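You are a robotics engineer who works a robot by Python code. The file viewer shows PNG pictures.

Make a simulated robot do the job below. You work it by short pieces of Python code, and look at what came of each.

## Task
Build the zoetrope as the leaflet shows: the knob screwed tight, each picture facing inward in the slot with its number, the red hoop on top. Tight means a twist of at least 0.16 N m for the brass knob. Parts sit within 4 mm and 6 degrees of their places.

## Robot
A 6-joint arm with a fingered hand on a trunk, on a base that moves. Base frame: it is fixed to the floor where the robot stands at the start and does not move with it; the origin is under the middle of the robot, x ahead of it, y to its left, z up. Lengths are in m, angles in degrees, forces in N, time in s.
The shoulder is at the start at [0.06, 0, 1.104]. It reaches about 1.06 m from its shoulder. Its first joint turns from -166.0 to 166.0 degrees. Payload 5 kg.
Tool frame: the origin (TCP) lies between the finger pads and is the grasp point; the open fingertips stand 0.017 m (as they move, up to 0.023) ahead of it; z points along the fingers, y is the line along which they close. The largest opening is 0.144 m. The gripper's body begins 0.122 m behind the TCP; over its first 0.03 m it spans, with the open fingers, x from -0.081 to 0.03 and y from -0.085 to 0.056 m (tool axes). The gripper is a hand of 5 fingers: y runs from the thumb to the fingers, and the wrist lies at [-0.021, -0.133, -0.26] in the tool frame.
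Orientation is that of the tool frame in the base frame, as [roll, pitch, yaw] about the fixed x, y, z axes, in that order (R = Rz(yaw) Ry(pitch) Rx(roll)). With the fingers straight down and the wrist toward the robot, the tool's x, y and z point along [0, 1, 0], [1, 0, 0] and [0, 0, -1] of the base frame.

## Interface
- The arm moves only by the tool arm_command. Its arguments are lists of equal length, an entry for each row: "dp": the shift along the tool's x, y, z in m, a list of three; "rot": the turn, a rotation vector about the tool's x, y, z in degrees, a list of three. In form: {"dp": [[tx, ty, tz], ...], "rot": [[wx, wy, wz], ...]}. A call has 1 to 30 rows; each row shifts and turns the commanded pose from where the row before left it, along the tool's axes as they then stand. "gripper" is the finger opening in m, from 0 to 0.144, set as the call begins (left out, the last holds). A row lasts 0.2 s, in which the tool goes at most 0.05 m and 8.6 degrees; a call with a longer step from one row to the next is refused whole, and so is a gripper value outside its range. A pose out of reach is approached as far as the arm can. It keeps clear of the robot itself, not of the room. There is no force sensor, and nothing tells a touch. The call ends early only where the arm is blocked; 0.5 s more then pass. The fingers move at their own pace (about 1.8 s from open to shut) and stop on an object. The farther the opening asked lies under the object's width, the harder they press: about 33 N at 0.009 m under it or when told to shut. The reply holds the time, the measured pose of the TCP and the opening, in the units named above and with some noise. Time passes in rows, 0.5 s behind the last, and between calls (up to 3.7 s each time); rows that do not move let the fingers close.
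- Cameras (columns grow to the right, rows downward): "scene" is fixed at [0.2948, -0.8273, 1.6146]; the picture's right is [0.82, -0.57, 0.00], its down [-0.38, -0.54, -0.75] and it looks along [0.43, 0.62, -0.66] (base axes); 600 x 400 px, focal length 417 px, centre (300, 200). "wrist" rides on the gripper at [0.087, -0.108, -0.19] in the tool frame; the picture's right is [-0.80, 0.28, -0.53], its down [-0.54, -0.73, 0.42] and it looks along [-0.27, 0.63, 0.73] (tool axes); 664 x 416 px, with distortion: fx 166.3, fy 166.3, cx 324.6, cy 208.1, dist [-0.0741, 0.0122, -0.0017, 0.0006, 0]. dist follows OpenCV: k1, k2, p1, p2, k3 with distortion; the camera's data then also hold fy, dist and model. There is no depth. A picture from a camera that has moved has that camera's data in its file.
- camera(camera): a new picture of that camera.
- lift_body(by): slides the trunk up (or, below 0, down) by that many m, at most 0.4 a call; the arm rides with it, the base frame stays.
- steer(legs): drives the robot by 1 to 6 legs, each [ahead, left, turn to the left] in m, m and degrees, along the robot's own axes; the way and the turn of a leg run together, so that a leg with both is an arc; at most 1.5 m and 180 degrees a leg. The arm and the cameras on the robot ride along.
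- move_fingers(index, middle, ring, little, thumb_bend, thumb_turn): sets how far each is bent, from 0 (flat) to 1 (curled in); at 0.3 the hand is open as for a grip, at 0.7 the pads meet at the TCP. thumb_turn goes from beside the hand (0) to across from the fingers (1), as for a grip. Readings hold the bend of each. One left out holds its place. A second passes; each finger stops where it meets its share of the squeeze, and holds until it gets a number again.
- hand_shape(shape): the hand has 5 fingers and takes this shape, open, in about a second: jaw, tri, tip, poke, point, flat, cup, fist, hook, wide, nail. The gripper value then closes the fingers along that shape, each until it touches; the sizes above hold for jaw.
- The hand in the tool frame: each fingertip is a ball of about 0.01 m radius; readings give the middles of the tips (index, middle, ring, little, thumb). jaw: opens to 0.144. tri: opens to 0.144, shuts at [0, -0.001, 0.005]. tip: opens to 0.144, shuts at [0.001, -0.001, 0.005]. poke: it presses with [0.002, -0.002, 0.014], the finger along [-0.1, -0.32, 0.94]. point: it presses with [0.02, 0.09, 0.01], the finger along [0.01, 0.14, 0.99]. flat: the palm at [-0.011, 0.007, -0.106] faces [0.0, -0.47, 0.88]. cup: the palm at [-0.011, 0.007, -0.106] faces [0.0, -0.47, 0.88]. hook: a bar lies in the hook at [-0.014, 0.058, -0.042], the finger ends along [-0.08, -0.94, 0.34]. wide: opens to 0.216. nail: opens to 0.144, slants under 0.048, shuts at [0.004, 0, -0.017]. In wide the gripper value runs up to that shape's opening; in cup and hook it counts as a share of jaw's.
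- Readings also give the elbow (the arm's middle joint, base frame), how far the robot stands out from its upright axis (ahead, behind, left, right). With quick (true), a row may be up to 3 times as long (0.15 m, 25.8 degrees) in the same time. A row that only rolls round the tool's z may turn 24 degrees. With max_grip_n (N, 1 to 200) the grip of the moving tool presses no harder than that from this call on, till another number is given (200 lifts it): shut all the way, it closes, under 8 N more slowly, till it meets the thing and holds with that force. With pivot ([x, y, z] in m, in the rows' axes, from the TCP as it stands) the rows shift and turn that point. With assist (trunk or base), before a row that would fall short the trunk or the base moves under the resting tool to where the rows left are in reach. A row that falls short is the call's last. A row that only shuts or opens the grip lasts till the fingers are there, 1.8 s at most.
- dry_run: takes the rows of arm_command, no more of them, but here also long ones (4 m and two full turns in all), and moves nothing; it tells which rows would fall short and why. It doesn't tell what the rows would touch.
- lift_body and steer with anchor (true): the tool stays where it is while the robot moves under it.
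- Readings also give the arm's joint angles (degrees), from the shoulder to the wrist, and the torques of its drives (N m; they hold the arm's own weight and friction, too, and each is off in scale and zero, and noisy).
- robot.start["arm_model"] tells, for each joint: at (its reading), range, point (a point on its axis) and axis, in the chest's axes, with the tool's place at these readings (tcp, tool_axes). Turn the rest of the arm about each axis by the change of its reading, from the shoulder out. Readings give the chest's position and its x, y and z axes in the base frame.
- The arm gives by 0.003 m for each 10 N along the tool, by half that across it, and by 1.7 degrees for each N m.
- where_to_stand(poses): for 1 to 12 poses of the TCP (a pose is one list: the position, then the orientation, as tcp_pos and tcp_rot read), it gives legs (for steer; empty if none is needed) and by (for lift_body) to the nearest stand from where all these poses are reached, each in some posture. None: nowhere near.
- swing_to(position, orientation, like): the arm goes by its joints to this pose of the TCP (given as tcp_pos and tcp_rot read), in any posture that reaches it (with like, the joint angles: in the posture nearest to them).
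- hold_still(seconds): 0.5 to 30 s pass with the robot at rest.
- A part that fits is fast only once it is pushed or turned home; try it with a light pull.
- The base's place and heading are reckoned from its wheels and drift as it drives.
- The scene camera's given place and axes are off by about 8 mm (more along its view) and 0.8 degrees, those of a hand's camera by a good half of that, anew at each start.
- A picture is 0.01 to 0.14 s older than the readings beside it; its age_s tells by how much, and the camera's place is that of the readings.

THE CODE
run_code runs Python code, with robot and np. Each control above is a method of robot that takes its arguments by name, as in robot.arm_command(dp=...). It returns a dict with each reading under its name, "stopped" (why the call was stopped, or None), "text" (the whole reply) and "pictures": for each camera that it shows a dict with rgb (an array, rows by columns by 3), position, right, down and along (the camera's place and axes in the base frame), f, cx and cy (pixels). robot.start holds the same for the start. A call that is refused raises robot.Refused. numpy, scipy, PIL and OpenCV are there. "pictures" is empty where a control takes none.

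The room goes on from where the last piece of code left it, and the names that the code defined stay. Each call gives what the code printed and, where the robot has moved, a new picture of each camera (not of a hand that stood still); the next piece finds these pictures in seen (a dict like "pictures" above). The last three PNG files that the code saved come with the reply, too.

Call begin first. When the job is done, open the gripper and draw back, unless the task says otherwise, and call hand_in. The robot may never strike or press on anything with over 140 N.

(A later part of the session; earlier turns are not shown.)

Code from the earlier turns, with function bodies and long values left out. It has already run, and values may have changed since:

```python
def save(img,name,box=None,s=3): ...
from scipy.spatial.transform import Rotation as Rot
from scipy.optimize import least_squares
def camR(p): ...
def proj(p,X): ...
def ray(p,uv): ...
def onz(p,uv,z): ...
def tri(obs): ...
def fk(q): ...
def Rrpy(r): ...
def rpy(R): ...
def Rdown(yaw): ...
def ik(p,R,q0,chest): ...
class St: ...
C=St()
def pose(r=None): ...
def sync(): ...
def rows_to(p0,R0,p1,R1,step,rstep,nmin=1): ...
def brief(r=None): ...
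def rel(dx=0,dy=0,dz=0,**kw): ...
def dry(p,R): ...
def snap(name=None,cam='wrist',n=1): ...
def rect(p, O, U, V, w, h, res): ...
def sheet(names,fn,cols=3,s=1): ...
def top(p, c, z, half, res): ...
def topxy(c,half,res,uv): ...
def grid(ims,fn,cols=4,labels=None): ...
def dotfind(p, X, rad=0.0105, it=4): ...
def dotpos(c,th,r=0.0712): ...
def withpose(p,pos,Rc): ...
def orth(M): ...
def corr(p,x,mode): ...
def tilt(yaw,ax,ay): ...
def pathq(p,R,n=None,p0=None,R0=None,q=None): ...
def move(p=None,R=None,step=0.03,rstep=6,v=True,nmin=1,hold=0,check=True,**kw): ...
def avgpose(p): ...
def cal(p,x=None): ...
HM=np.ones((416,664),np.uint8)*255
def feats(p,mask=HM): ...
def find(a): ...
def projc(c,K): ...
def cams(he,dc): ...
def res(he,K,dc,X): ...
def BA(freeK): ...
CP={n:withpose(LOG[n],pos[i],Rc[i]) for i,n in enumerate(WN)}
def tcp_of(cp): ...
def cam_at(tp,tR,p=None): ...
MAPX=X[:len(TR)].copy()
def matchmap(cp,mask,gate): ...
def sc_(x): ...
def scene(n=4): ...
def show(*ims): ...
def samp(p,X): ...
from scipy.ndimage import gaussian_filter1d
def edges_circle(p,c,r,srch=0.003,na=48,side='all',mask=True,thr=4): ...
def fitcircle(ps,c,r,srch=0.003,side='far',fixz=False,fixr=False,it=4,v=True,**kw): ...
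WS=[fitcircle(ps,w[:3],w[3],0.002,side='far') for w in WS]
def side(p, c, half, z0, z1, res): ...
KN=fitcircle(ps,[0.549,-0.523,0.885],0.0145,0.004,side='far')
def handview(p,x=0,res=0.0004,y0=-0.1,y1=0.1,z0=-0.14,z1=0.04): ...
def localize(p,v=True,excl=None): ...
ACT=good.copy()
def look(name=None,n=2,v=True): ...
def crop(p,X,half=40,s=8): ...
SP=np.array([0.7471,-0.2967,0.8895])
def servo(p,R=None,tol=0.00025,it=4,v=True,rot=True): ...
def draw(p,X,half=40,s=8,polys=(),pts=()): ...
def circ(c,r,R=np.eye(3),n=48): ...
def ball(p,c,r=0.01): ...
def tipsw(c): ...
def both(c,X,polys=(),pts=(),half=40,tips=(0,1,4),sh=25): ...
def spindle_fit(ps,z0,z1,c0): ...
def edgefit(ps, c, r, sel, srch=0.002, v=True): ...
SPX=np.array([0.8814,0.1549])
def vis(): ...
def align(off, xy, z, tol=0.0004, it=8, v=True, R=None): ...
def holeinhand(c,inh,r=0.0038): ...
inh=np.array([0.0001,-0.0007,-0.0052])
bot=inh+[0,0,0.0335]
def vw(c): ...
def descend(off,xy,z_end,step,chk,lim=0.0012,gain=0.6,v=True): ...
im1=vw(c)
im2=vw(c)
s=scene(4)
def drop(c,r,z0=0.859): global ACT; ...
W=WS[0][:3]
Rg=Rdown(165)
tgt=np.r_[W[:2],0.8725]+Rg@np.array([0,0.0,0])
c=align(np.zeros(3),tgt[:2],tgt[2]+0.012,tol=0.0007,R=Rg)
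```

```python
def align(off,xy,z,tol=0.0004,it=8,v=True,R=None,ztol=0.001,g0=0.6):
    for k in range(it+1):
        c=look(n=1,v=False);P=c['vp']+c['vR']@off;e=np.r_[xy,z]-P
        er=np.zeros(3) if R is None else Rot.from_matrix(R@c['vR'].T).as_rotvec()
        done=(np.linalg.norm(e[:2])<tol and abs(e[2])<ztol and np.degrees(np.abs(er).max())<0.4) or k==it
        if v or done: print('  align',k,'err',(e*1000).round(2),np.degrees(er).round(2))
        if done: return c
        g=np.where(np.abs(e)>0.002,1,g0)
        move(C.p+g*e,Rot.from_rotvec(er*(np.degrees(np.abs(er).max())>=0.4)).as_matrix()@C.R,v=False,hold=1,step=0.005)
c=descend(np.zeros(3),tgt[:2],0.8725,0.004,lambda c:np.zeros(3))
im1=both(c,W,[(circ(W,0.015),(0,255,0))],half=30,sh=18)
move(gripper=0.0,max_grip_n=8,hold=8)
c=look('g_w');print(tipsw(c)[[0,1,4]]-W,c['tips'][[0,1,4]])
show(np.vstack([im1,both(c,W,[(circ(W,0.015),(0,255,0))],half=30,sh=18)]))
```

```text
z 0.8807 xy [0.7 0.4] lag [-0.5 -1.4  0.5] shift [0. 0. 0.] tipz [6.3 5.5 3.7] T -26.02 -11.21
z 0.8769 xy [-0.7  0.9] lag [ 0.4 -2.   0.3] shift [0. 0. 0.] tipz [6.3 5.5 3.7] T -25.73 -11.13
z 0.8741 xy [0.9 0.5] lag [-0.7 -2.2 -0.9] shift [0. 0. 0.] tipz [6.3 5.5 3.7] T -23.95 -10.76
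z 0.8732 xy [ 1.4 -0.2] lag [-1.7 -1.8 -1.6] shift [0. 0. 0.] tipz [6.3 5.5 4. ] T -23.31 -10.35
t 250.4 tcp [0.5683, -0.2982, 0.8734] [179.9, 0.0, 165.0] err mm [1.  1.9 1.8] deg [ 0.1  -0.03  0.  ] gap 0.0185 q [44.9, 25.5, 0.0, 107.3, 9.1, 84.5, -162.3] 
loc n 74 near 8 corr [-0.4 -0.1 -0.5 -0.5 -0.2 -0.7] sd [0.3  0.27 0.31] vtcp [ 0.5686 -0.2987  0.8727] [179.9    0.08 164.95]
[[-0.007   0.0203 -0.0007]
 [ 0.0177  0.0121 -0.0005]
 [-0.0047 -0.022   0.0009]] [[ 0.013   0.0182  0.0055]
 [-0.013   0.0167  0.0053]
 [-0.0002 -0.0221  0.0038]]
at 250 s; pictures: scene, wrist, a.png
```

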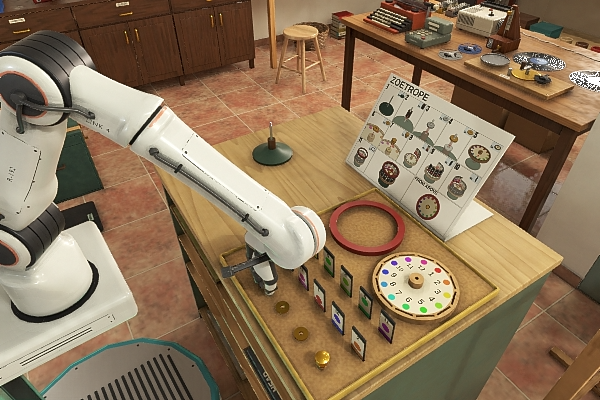

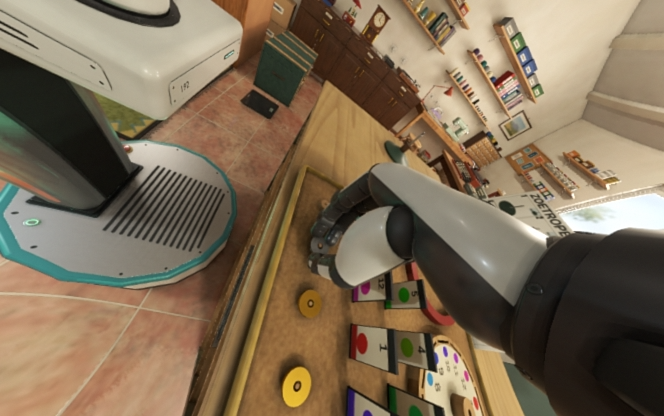

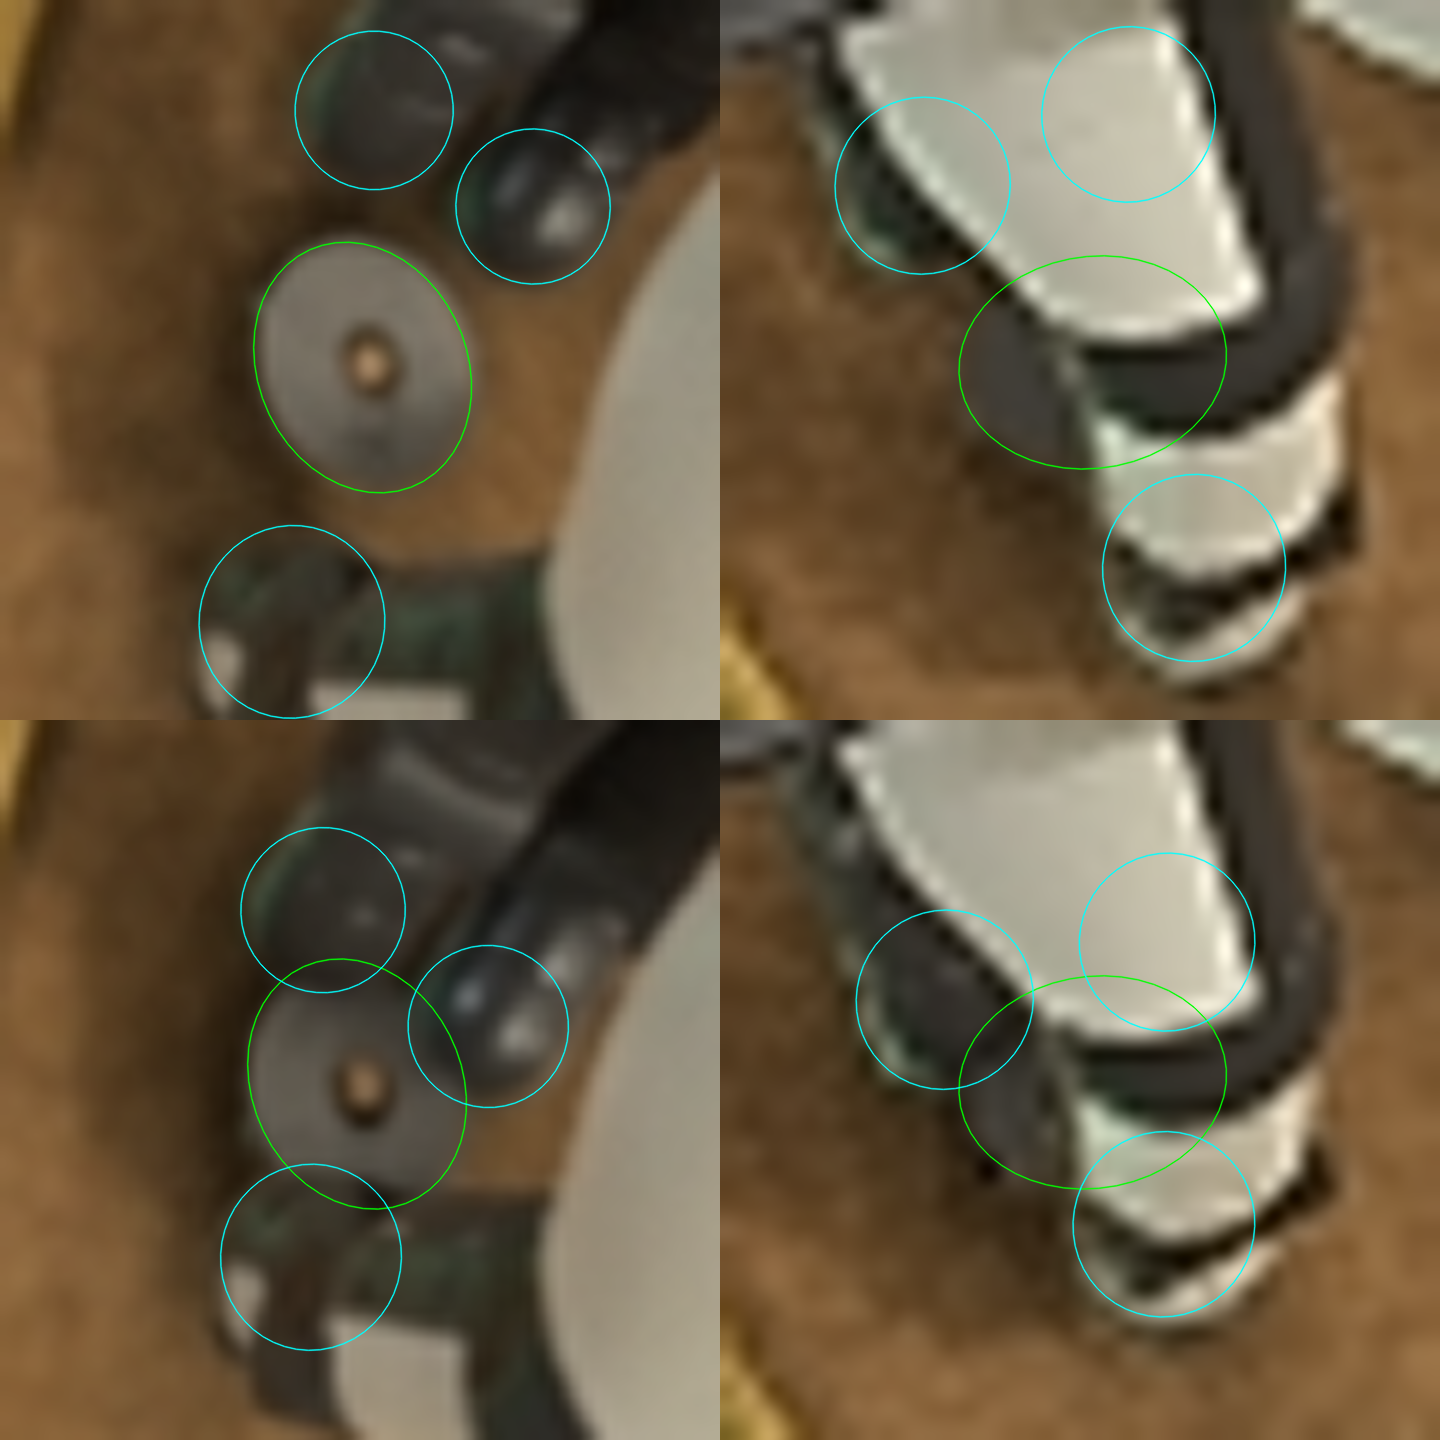

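```python
cg=CP['g_w']
inh=cg['vR'].T@(W-cg['vp']);print(inh)
rel(dz=0.016,step=0.002)
c=look();Xt=c['vp']+c['vR']@inh
im1=both(c,Xt,[(circ(Xt,0.015),(0,255,0))],half=30,sh=18)
print(c['tips'][[0,1,4]])
show(im1)
```

```text
[0.001  0.0004 0.0048]
t 252.5 tcp [0.569, -0.2992, 0.8886] [179.9, -0.1, 165.0] err mm [1.7 0.9 1. ] deg [ 0.12  0.07 -0.  ] gap 0.0137 q [44.9, 24.2, 0.0, 106.9, 8.1, 86.3, -162.0] 
loc n 67 near 4 corr [-0.   0.6 -0.8  0.1 -1.5  0.4] sd [0.41 0.32 0.32] vtcp [ 0.5686 -0.2987  0.8872] [179.85  -0.01 164.98]
[[ 0.012   0.0141  0.0048]
 [-0.0127  0.0139  0.0044]
 [ 0.0005 -0.0146  0.0027]]
at 252 s; pictures: scene, wrist, a.png
```

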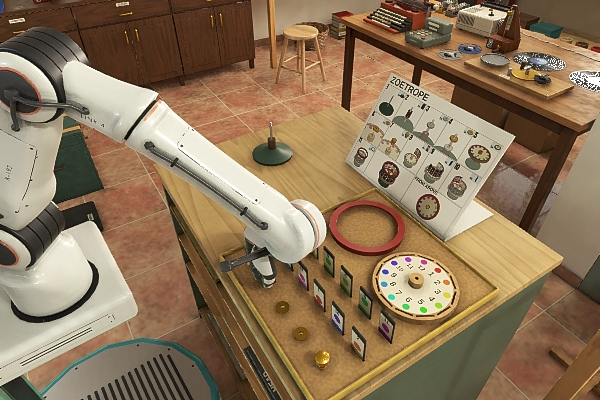

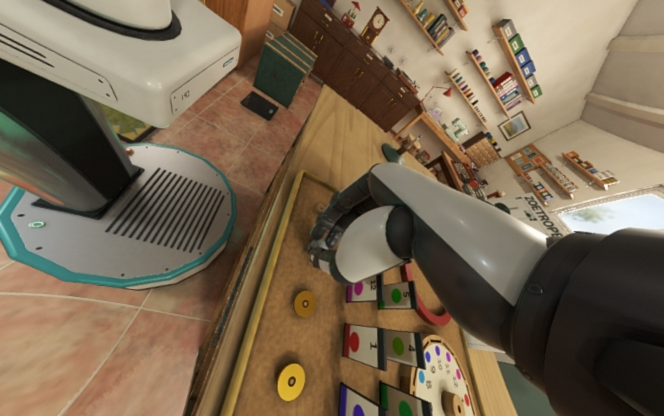

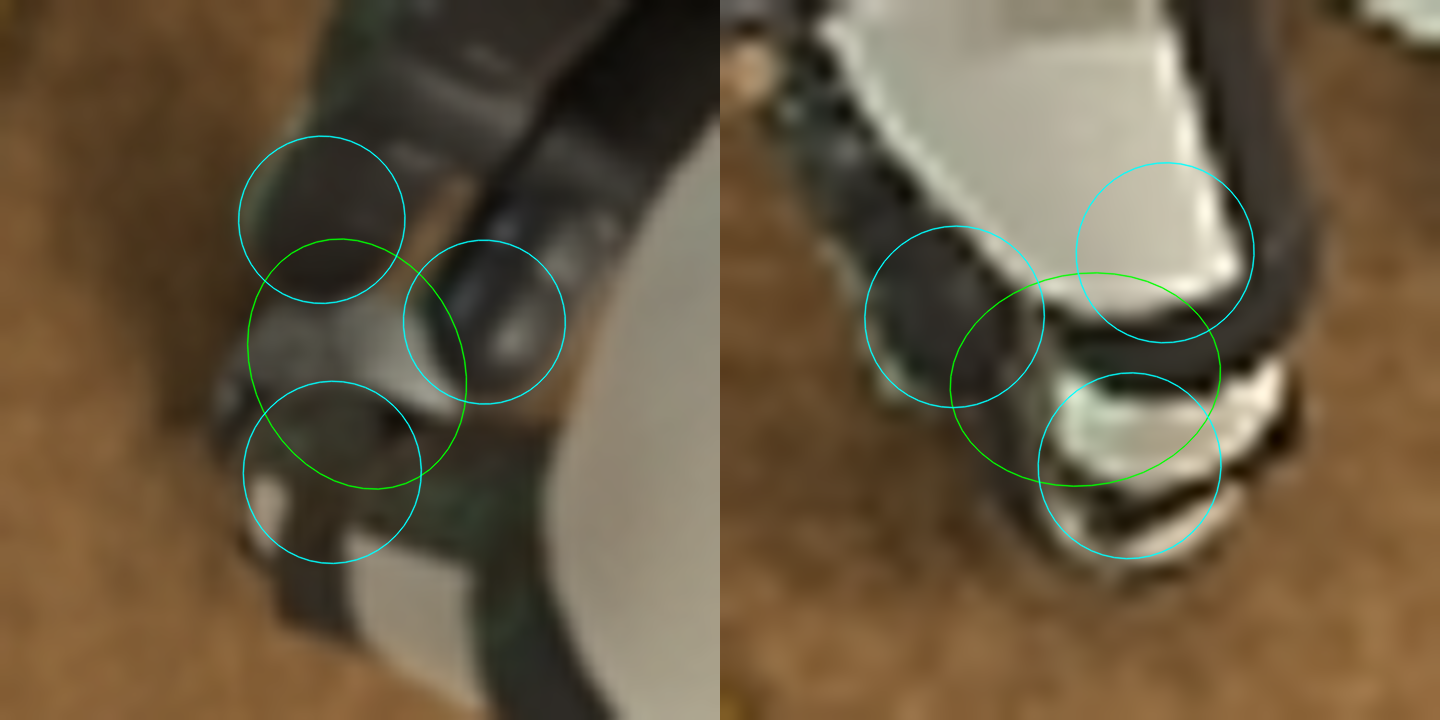

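```python
c=look(n=6)
a=draw(c,W+[0,0,0.008],22,20,[(circ(W,0.015),(0,255,0)),(circ(W,0.004),(0,255,0))])
b=draw(c,W+[0,0,0.008],22,20)
show(np.clip((np.hstack([a,b])/255.)**0.7*300,0,255).astype(np.uint8))
r=robot.hold_still(seconds=0.5);print(r['fingertips'],r['finger_gap'])
```

```text
loc n 66 near 3 corr [-0.5  0.5 -0.8  0.2 -1.5  0.2] sd [0.34 0.29 0.36] vtcp [ 0.5682 -0.2988  0.8872] [179.85  -0.01 164.97]
[[0.012, 0.0141, 0.0048], [-0.0128, 0.0133, 0.0048], [-0.0358, -0.0065, -0.0926], [-0.0524, -0.0067, -0.1002], [0.0008, -0.0154, 0.003]] 0.0138
at 253 s; pictures: scene, wrist, a.png
```

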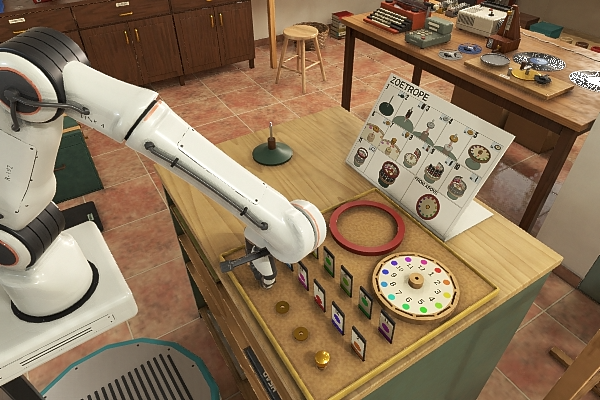

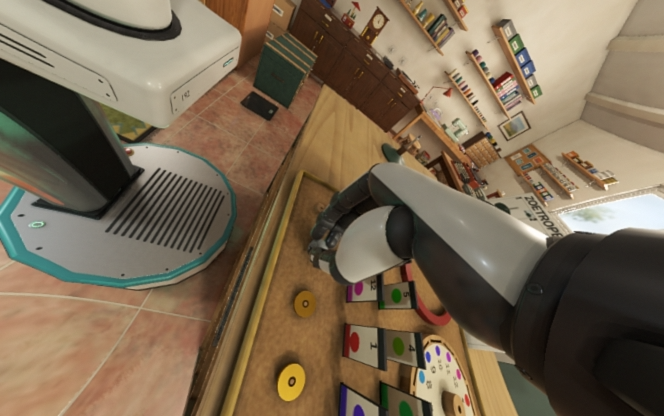

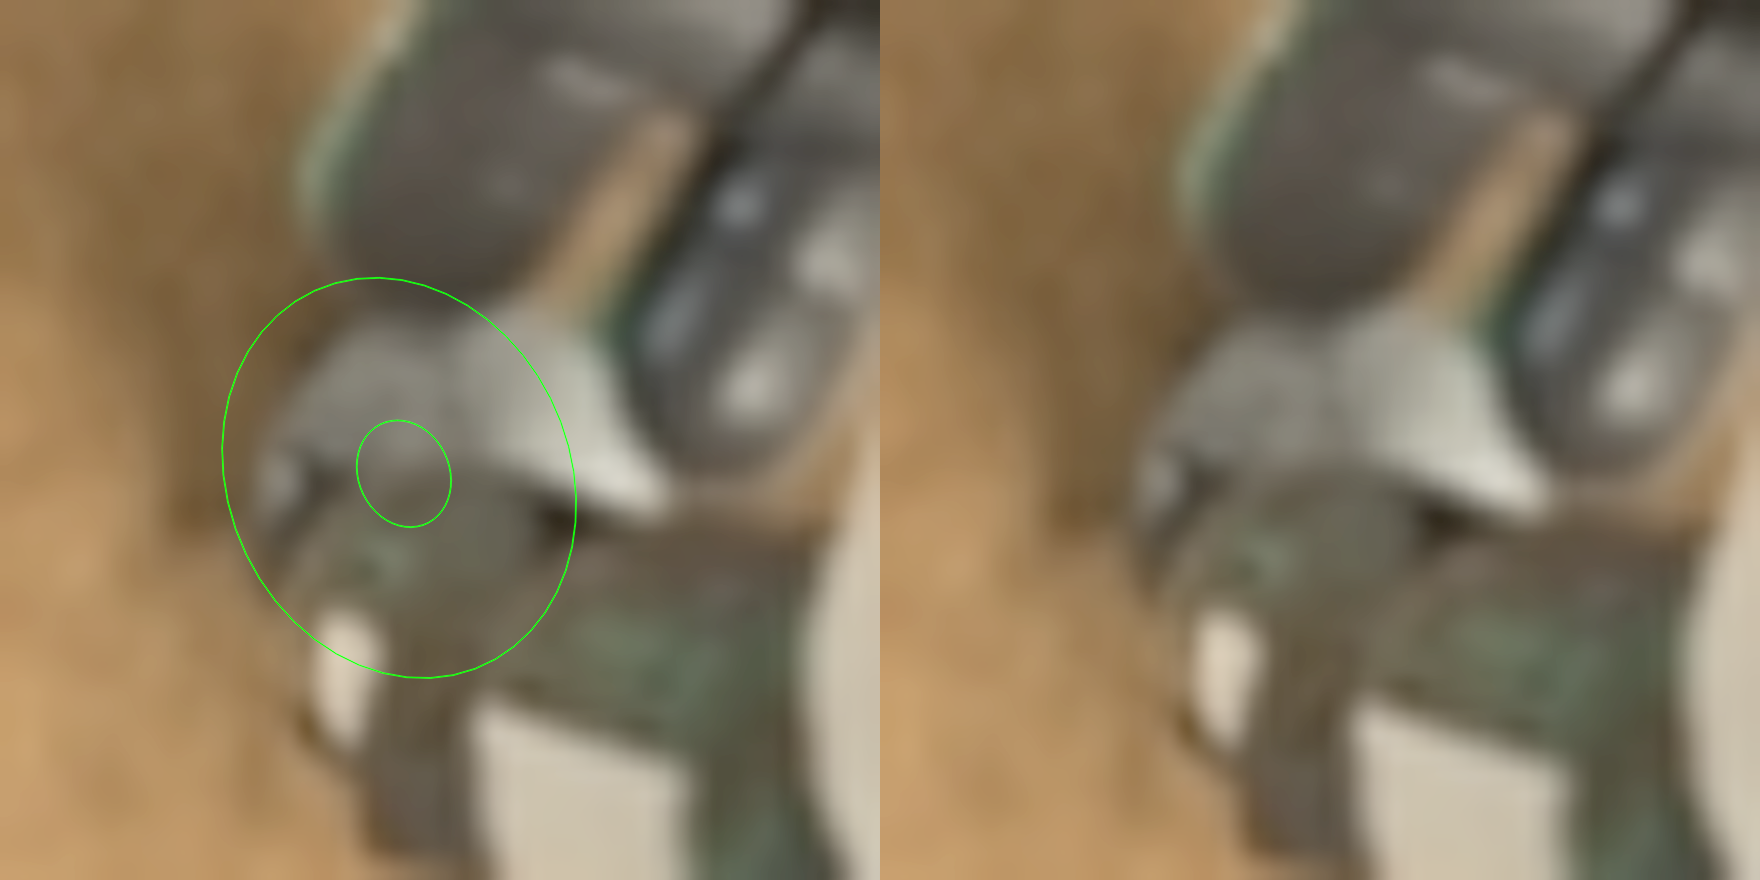

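```python
u0,v0=np.round(proj(c,W+[0,0,0.008])[0]).astype(int)
def unc(pts,u0,v0,half,s): return (np.array(pts,float)+0.5)/s-0.5+[u0-half,v0-half]
E=unc([(250,540),(255,490),(275,430),(305,375),(345,325),(500,298),(550,305),(668,500)],u0,v0,22,20)
T=tipsw(c)[[0,1,4]]
def wdist(P,x):
    n=Rot.from_rotvec([x[3],x[4],0]).apply([0,0,1]);d=P-x[:3];h=d@n;rr=np.linalg.norm(d-h[:,None]*n,axis=1)
    return np.hypot(np.maximum(rr-0.015,0),np.maximum(np.abs(h+0.0015)-0.0015,0))
def f(x):
    n=Rot.from_rotvec([x[3],x[4],0]).apply([0,0,1]);d=ray(c,E);t=((x[:3]-c['position'])@n)/(d@n);P=c['position']+d*t[:,None]
    return np.r_[(np.linalg.norm(P-x[:3],axis=1)-0.0152)/0.0004,(wdist(T,x)-[0.007,0.007,0.008])/0.0008]
for a in [0,0.3,0.6,0.9]:
    s=least_squares(f,np.r_[W+[0,0,0.007],a,0],x_scale=[0.001]*3+[0.05]*2)
    print(((s.x[:3]-W)*1000).round(1),np.degrees(s.x[3:]).round(1),s.fun.round(1))
print((T-W)*1000)
x=s.x;Rw=Rot.from_rotvec([x[3],x[4],0]).as_matrix()
show(both(c,W+[0,0,0.008],[(circ(x,0.015,Rw),(0,255,0)),(circ(x,0.004,Rw),(0,255,0)),(circ(W,0.015),(255,0,0))],half=22,sh=15,tips=()))
r=robot.hold_still(seconds=0.5)
```

```text
[-0.8 -5.8 11.4] [20.9 -9.8] [ 1.   0.1 -0.8 -0.6  0.8 -1.   0.5 -0.   0.8  1.   0.5]
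[-0.8 -5.8 11.4] [20.9 -9.8] [ 1.   0.1 -0.8 -0.6  0.8 -1.   0.5 -0.   0.8  1.   0.5]
[-0.8 -5.8 11.4] [20.9 -9.8] [ 1.   0.1 -0.8 -0.6  0.8 -1.   0.5 -0.   0.8  1.   0.5]
[-0.8 -5.8 11.4] [20.9 -9.8] [ 1.   0.1 -0.8 -0.6  0.8 -1.   0.5 -0.   0.8  1.   0.5]
[[ -7.4556  15.9547  14.4703]
 [ 16.3473   9.355   14.8656]
 [ -3.793  -14.751   16.4933]]
at 253 s; pictures: scene, wrist, a.png
```

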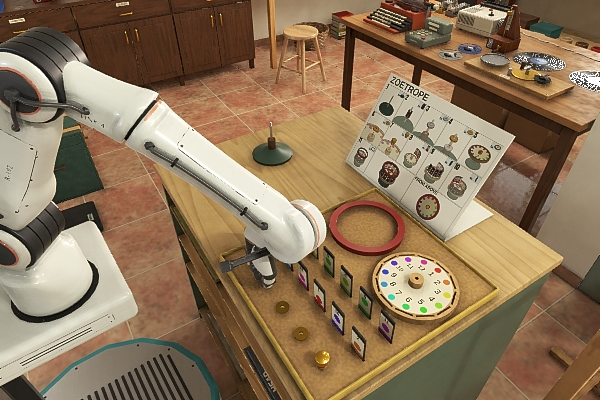

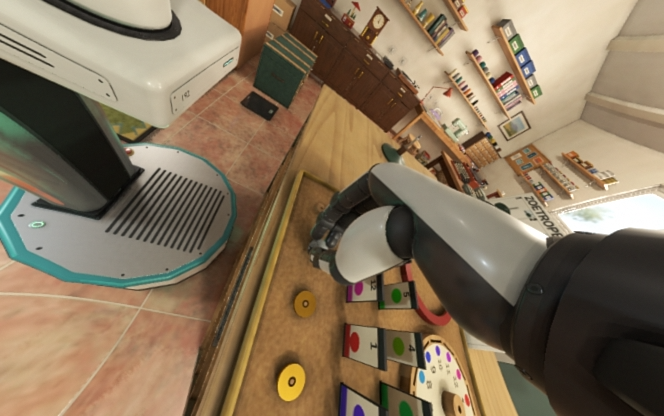

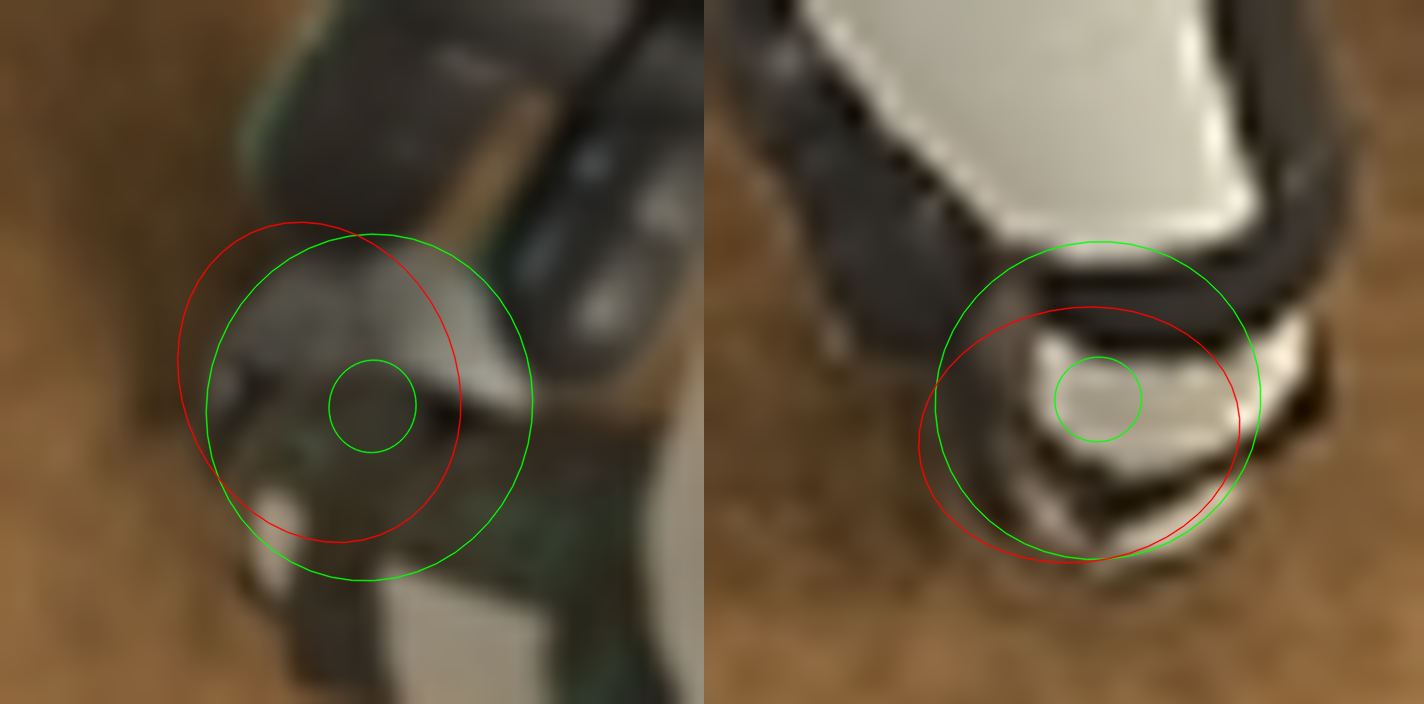

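```python
off=c['vR'].T@(x[:3]+Rw@[0,0,-0.0015]-c['vp'])
c=align(off,W[:2],0.8765,tol=0.0006,it=5)
def vw2(c):
    Xc=c['vp']+c['vR']@off+Rw@[0,0,0.0015]
    return both(c,W+[0,0,0.008],[(circ(Xc,0.015,Rw),(0,255,0)),(circ(W,0.015),(255,0,0))],half=22,sh=15,tips=())
im1=vw2(c)
c=descend(off,W[:2],0.8700,0.0025,lambda c:np.zeros(3),gain=0.4)
print(c['tips'][[0,1,4]])
show(np.vstack([im1,vw2(c)]))
```

```text
align 0 err [ 0.6   5.27 -1.37] [0. 0. 0.]
  align 1 err [ 1.25 -1.54  0.2 ] [0. 0. 0.]
  align 2 err [-0.36 -0.53 -0.42] [0. 0. 0.]
  align 3 err [0.19 1.03 0.49] [0. 0. 0.]
  align 4 err [0.27 0.86 0.4 ] [0. 0. 0.]
  align 5 err [0.18 0.99 0.33] [0. 0. 0.]
z 0.8742 xy [0.2 0.1] lag [-0.4 -1.2  1.3] shift [0. 0. 0.] tipz [6.7 5.2 2.4] T -24.91 -10.95
z 0.8720 xy [-0.6 -0.1] lag [ 0.3 -1.   0.9] shift [0. 0. 0.] tipz [5.7 6.  2.4] T -25.27 -11.51
z 0.8718 xy [-0.4 -0.1] lag [ 0.4 -0.9 -0.9] shift [0. 0. 0.] tipz [5.7 6.  4.6] T -22.93 -10.1
z 0.8706 xy [ 0.5 -0.5] lag [-0.3 -0.6 -1.5] shift [0. 0. 0.] tipz [5.7 6.  4.6] T -22.32 -9.31
[[ 0.0132  0.0125  0.0057]
 [-0.0116  0.0139  0.006 ]
 [ 0.0006 -0.0155  0.0046]]
at 258 s; pictures: scene, wrist, a.png
```

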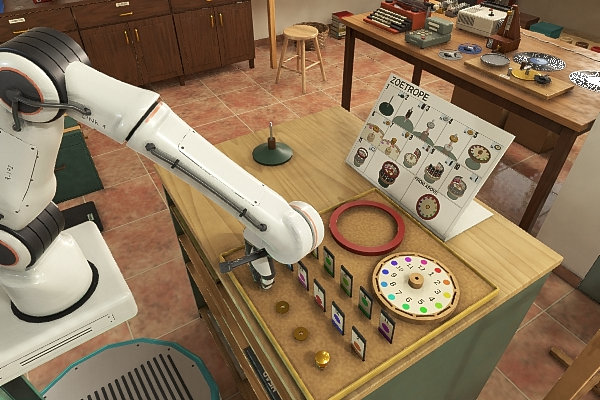

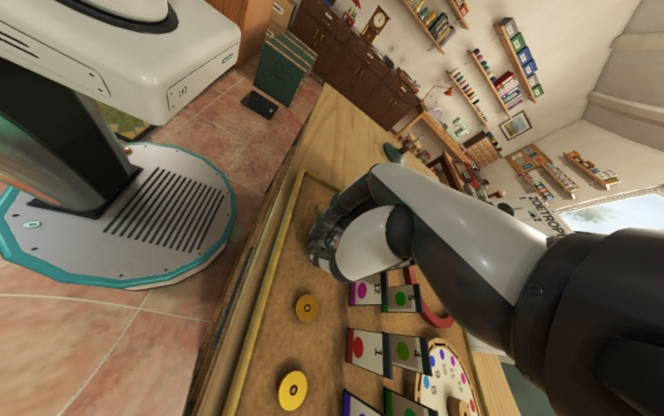

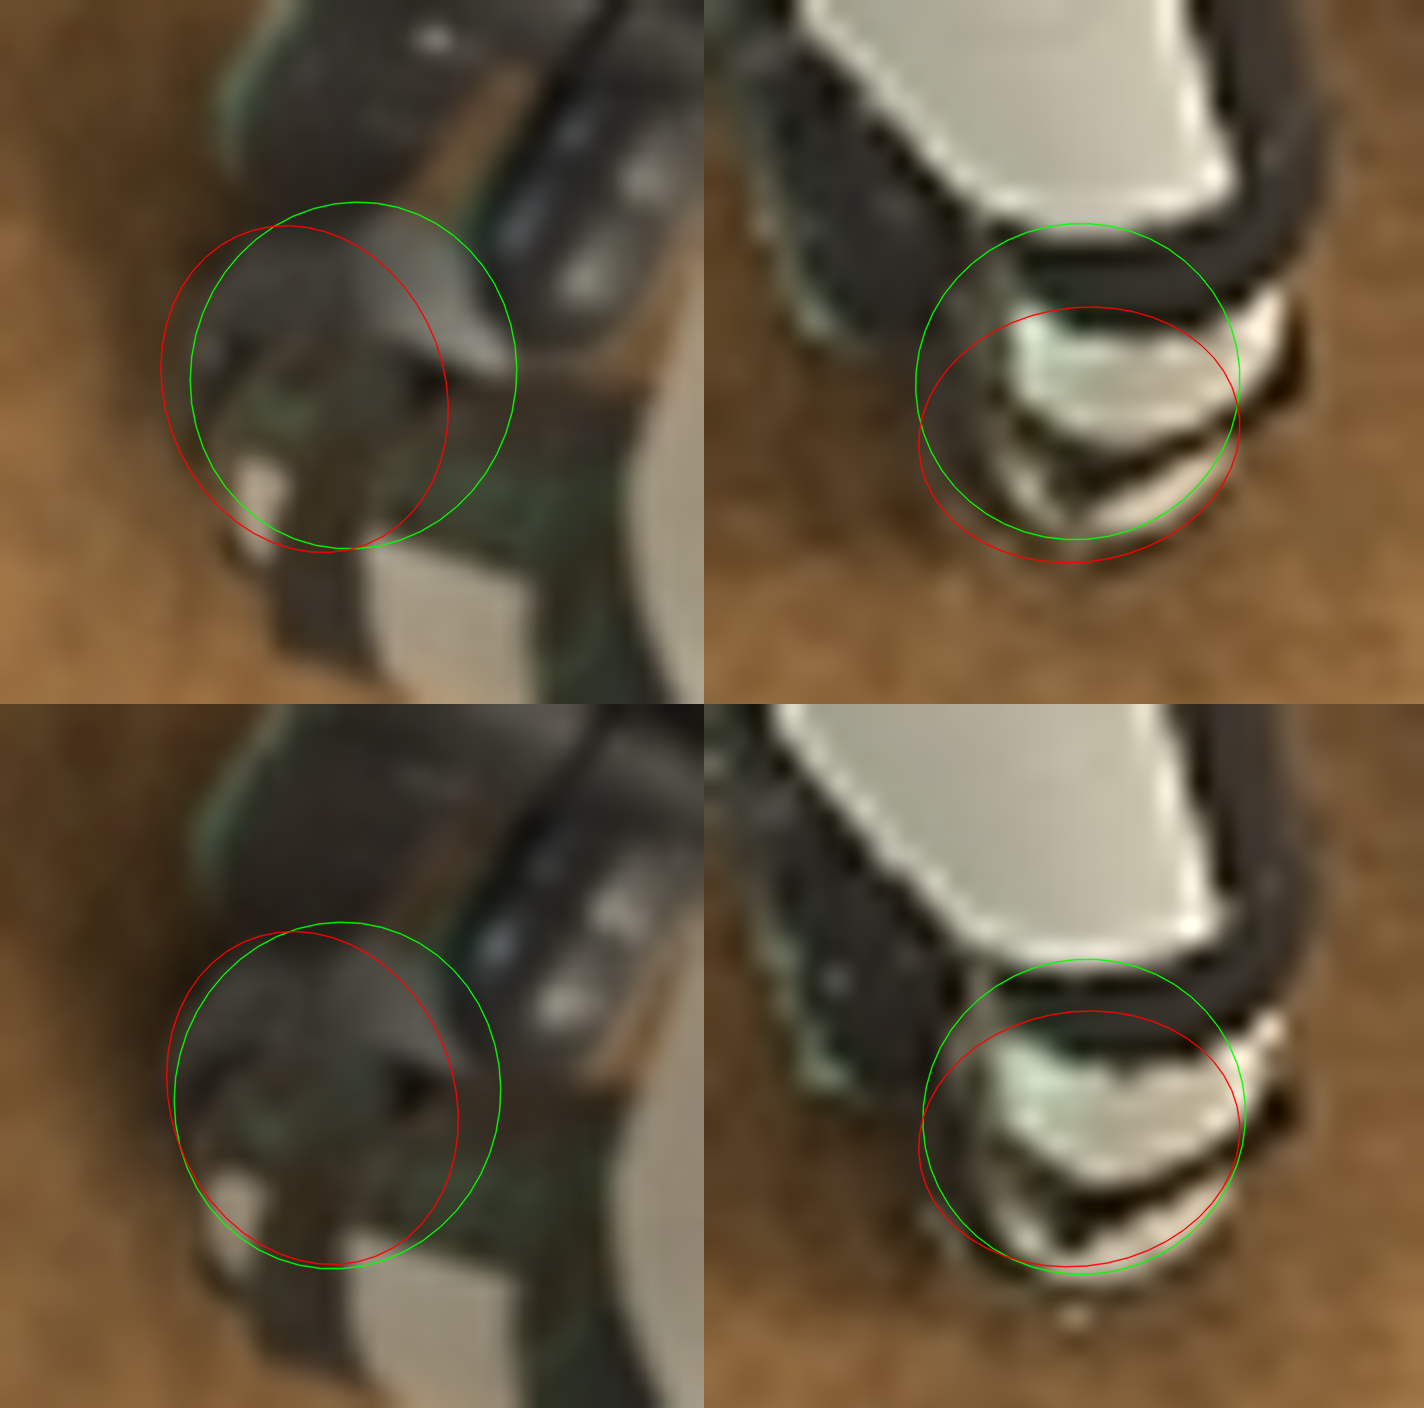

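```python
rel(dz=0.0018,hold=1)
move(gripper=0.02,hold=3);move(gripper=0.044,hold=4)
rel(dz=0.008,step=0.003,hold=1)
c=look()
show(both(c,W+[0,0,0.008],[(circ(W,0.015),(255,0,0))],half=22,sh=15,tips=()))
```

```text
t 259.0 tcp [0.5701, -0.2952, 0.8805] [180.0, -0.1, 165.0] err mm [ 1.2 -0.6  0.4] deg [0.03 0.1  0.  ] gap 0.0071 q [44.4, 24.5, 0.0, 107.6, 8.9, 85.0, -161.6] 
t 260.7 tcp [0.5702, -0.2949, 0.8801] [179.9, 0.0, 165.0] err mm [ 1.3 -0.3 -0. ] deg [ 0.1  -0.03  0.  ] gap 0.0185 q [44.4, 24.5, 0.0, 107.6, 9.0, 85.1, -161.8] 
t 262.5 tcp [0.5702, -0.2949, 0.8801] [179.9, 0.0, 165.0] err mm [ 1.3 -0.3 -0. ] deg [ 0.1  -0.03  0.  ] gap 0.041 q [44.4, 24.5, 0.0, 107.6, 9.0, 85.0, -161.8] 
t 263.4 tcp [0.5699, -0.2941, 0.8868] [179.9, 0.0, 165.0] err mm [ 1.   0.5 -1.3] deg [ 0.1  -0.03  0.  ] gap 0.041 q [44.4, 23.9, 0.0, 107.5, 8.5, 85.8, -161.7] 
loc n 71 near 6 corr [ 0.5  0.6 -0.4  0.2 -0.3  0.2] sd [0.32 0.28 0.32] vtcp [ 0.5691 -0.2938  0.8863] [179.85   0.01 164.98]
at 263 s; pictures: scene, wrist, a.png
```

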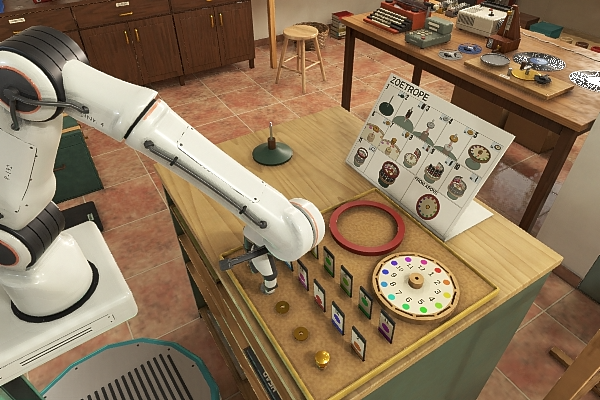

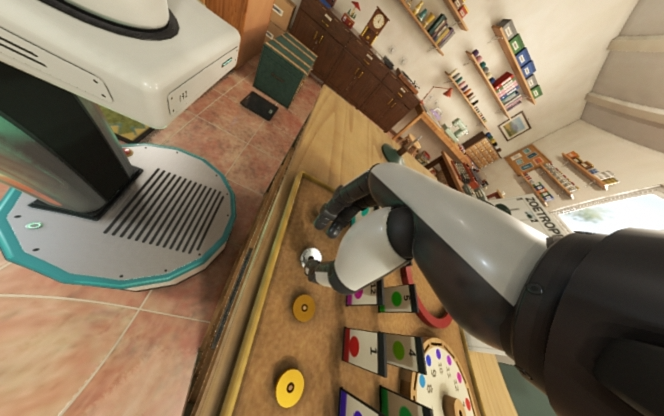

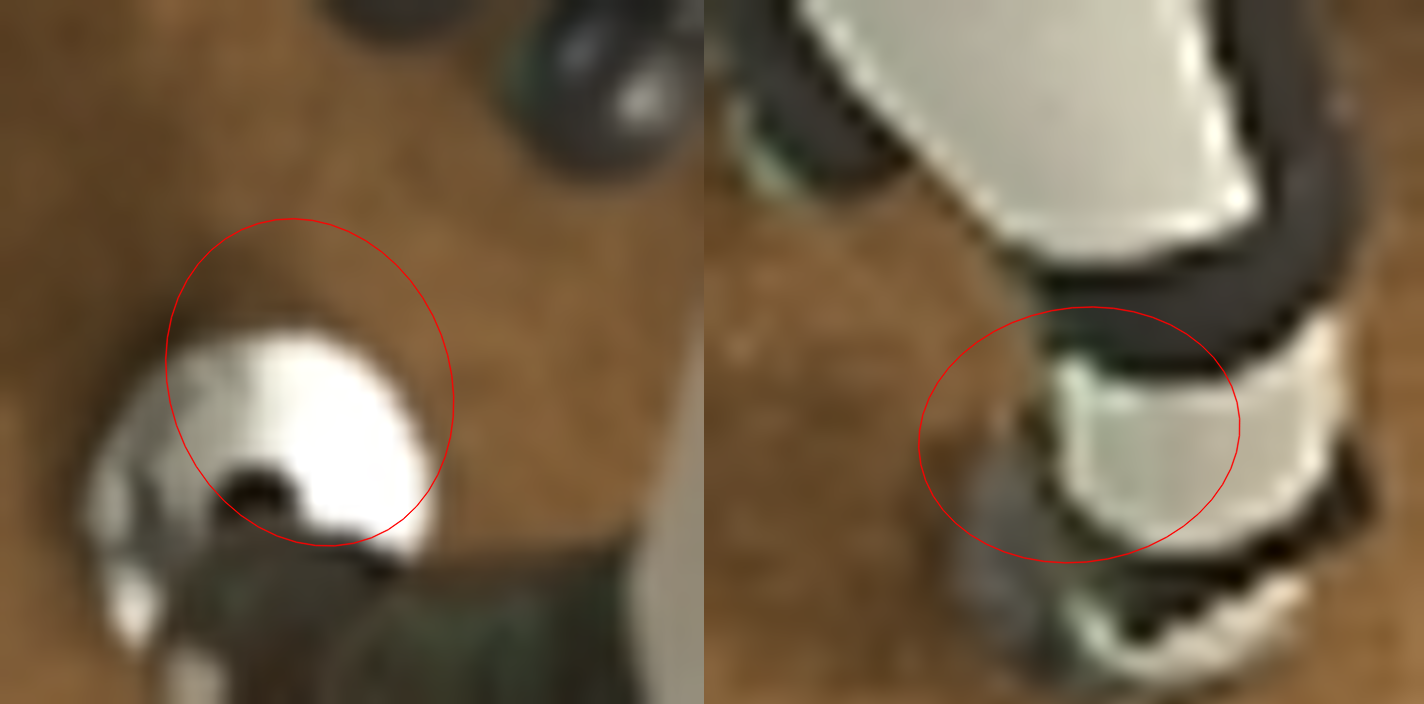

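```python
rel(dz=0.085,step=0.02)
ims=[]
Wc=W+[0,-0.01,-0.005]
for i,(p,R) in enumerate([([0.57,-0.30,0.965],Rdown(130)),([0.60,-0.38,0.955],Rdown(95)),([0.64,-0.43,0.955],Rdown(100)),([0.56,-0.40,0.955],Rdown(130)),([0.58,-0.22,0.96],Rdown(150))]):
    move(p,R,hold=1);c=look('w%d'%i,n=3);ims.append(top(c,Wc,0.863,0.035,0.00014))
CP['ws']=scene(6);ims.append(top(CP['ws'],Wc,0.863,0.035,0.00014))
grid(ims,'a.png',3)
```

```text
t 264.8 tcp [0.5693, -0.2928, 0.9704] [179.9, 0.1, 165.0] err mm [ 0.4  1.8 -2.7] deg [ 0.07 -0.12  0.  ] gap 0.041 q [44.4, 16.7, 0.0, 104.2, 2.7, 97.1, -160.4] 
t 266.4 tcp [0.5695, -0.2983, 0.9637] [180.0, -0.2, 129.8] err mm [-0.5  1.7 -1.3] deg [ 0.15  0.13 -0.2 ] gap 0.041 q [48.5, 7.2, 0.0, 117.7, 22.7, 73.0, -131.8] 
loc n 215 near 22 corr [ 0.5  0.1  0.3 -1.2 -0.9 -1.5] sd [0.15 0.16 0.16] vtcp [ 0.57   -0.2988  0.964 ] [179.92  -0.22 129.71]
t 268.1 tcp [0.6, -0.3814, 0.954] [-179.9, 0.1, 95.0] err mm [ 0.  -1.4 -1. ] deg [-0.11  0.09 -0.  ] gap 0.041 q [50.7, 8.2, 0.0, 118.1, 35.4, 48.6, -102.1] 
loc n 345 near 33 corr [-0.1 -0.2  0.1 -1.1  2.9 -0.6] sd [0.11 0.12 0.1 ] vtcp [ 0.5995 -0.3802  0.9531] [-179.85   -0.1    95.04]
t 269.3 tcp [0.6407, -0.4288, 0.9534] [180.0, 0.0, 100.0] err mm [ 0.7  1.2 -1.6] deg [0. 0. 0.] gap 0.041 q [51.1, 18.6, 0.0, 104.1, 31.1, 55.3, -104.8] 
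loc n 330 near 33 corr [ 0.   0.1  0.6 -0.   1.4 -0.7] sd [0.1  0.11 0.1 ] vtcp [ 0.6411 -0.4282  0.9545] [179.97  -0.07  99.98]
t 270.6 tcp [0.5614, -0.399, 0.9543] [179.9, 0.6, 130.1] err mm [ 1.4  1.  -0.7] deg [-0.39 -0.46  0.1 ] gap 0.0412 q [56.7, 18.2, 0.0, 104.7, 17.7, 80.1, -139.3] 
loc n 196 near 17 corr [-0.3  0.2  0.5 -0.6 -1.  -0. ] sd [0.16 0.17 0.16] vtcp [ 0.5609 -0.3991  0.9547] [179.82   0.66 130.13]
t 272.7 tcp [0.5779, -0.2191, 0.9599] [-179.7, 0.3, 150.1] err mm [-2.1  0.9 -0.1] deg [-0.41 -0.11  0.1 ] gap 0.0412 q [38.7, 6.9, 0.0, 118.7, 17.7, 78.9, -141.7] 
loc n 131 near 16 corr [ 0.5  0.5 -0.  -0.3 -0.  -0.8] sd [0.2  0.21 0.3 ] vtcp [ 0.579  -0.219   0.9591] [-179.75    0.2   150.06]
at 273 s; pictures: scene, wrist, a.png
```

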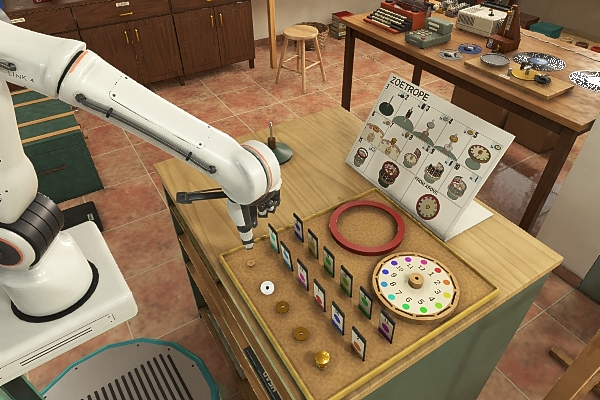

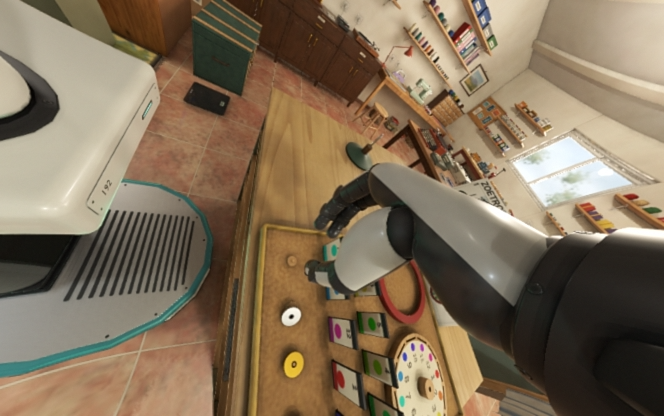

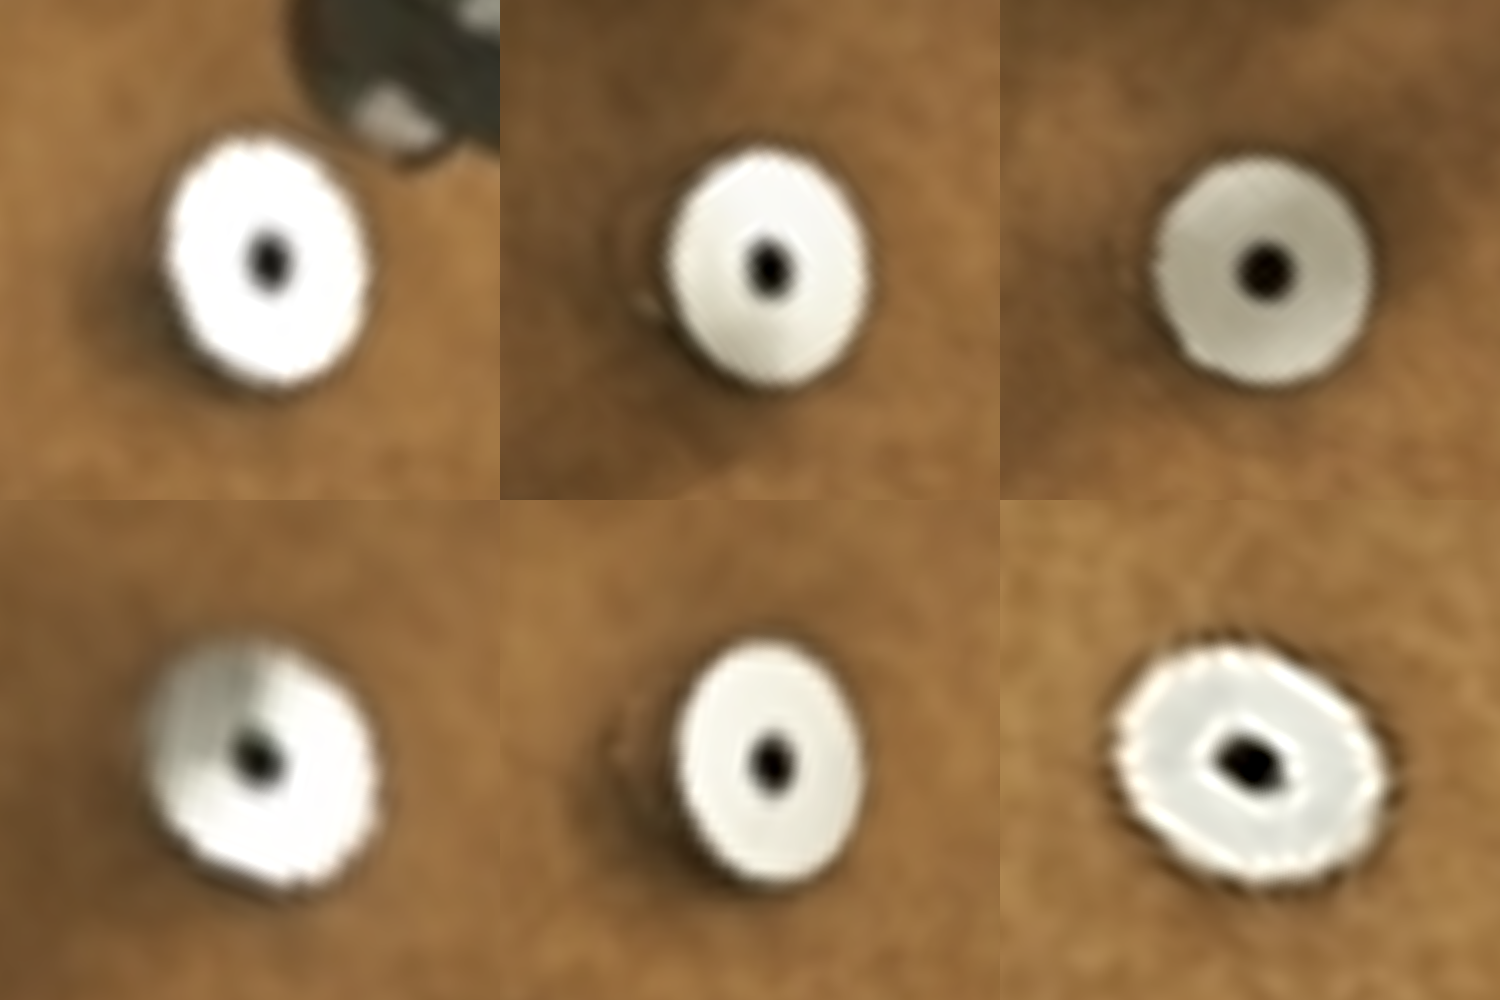

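```python
def edges3(p,c,r,Rw,srch,na=48,thr=3,mask=True,keep=None):
    a=np.arange(na)*2*np.pi/na;rs=np.linspace(max(r-srch,0.0002),r+srch,41)
    dirs=np.stack([np.cos(a),np.sin(a),0*a],1)@Rw.T
    X=np.array(c)+dirs[:,None]*rs[None,:,None]
    v,uv=samp(p,X);g=np.linalg.norm(gaussian_filter1d(v,1.5,axis=1,order=1),axis=2)/(rs[1]-rs[0])*0.001
    out=[]
    for i in range(na):
        k=g[i].argmax()
        if k<2 or k>38 or g[i,k]<thr: continue
        d=0.5*(g[i,k-1]-g[i,k+1])/(g[i,k-1]-2*g[i,k]+g[i,k+1]-1e-9)
        u=uv[i,k]+d*(uv[i,k+1]-uv[i,k-1])/2
        if mask and p['cam']=='wrist' and HM[int(u[1]),int(u[0])]==0: continue
        if keep is not None and not keep(p,u): continue
        out.append(u)
    return np.array(out).reshape(-1,2)
def fit3(ps,x,srchs=(0.005,0.003,0.002,0.002),fixr=False,prior=None,v=True,**kw):
    x=np.array(x,float);xp=x.copy()
    for srch in srchs:
        Rw=Rot.from_rotvec([x[3],x[4],0]).as_matrix()
        E=[(p,edges3(p,x[:3],x[5],Rw,srch,**kw)) for p in ps];E=[(p,ray(p,u)) for p,u in E if len(u)>4]
        def f(x):
            n=Rot.from_rotvec([x[3],x[4],0]).apply([0,0,1]);o=[]
            for p,d in E:
                t=((x[:3]-p['position'])@n)/(d@n);P=p['position']+d*t[:,None]
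                o.append((np.linalg.norm(P-x[:3],axis=1)-x[5])*p['f']/t)
            return np.r_[np.concatenate(o),(x[5]-xp[5])*(1e5 if fixr else 0),[] if prior is None else (x[:5]-xp[:5])/prior*0.3]
        s=least_squares(f,x,loss='soft_l1',f_scale=0.25,x_scale=[0.001]*3+[0.05]*2+[0.001]);x=s.x
    if v: print('fit3',x[:3],np.degrees(x[3:5]).round(1),x[5].round(4),len(s.fun),np.median(abs(s.fun)).round(2))
    return x
ps=[CP['w%d'%i] for i in range(5)]+[CP['ws']]
xw=fit3(ps,[0.555,-0.3105,0.864,0.35,0,0.015])
Rw=Rot.from_rotvec([xw[3],xw[4],0]).as_matrix();print(Rw[:,2],xw[:3]-W)
PE=fitcircle([CP[n] for n in ['d3','d5','d10','d12','t0','w0','w1','w2','w4','k0','k1','k2']],[0.5735,-0.2232,0.864],0.009,0.003,side='far')
grid([side(CP[n],PE,0.02,0.845,0.885,0.0001) for n in ['d3','d5','k0','k3','w2','w3','s10','ws']],'a.png',4)
r=robot.hold_still(seconds=0.5)
```

```text
fit3 [ 0.559 -0.31   0.863] [15.6 24.6] 0.0122 278 0.33
[ 0.4119 -0.2607  0.8731] [-0.0087 -0.0119 -0.005 ]
circle [ 0.5734 -0.2236  0.864   0.0088] n 302 med px 0.09
at 273 s; pictures: scene, wrist, a.png
```

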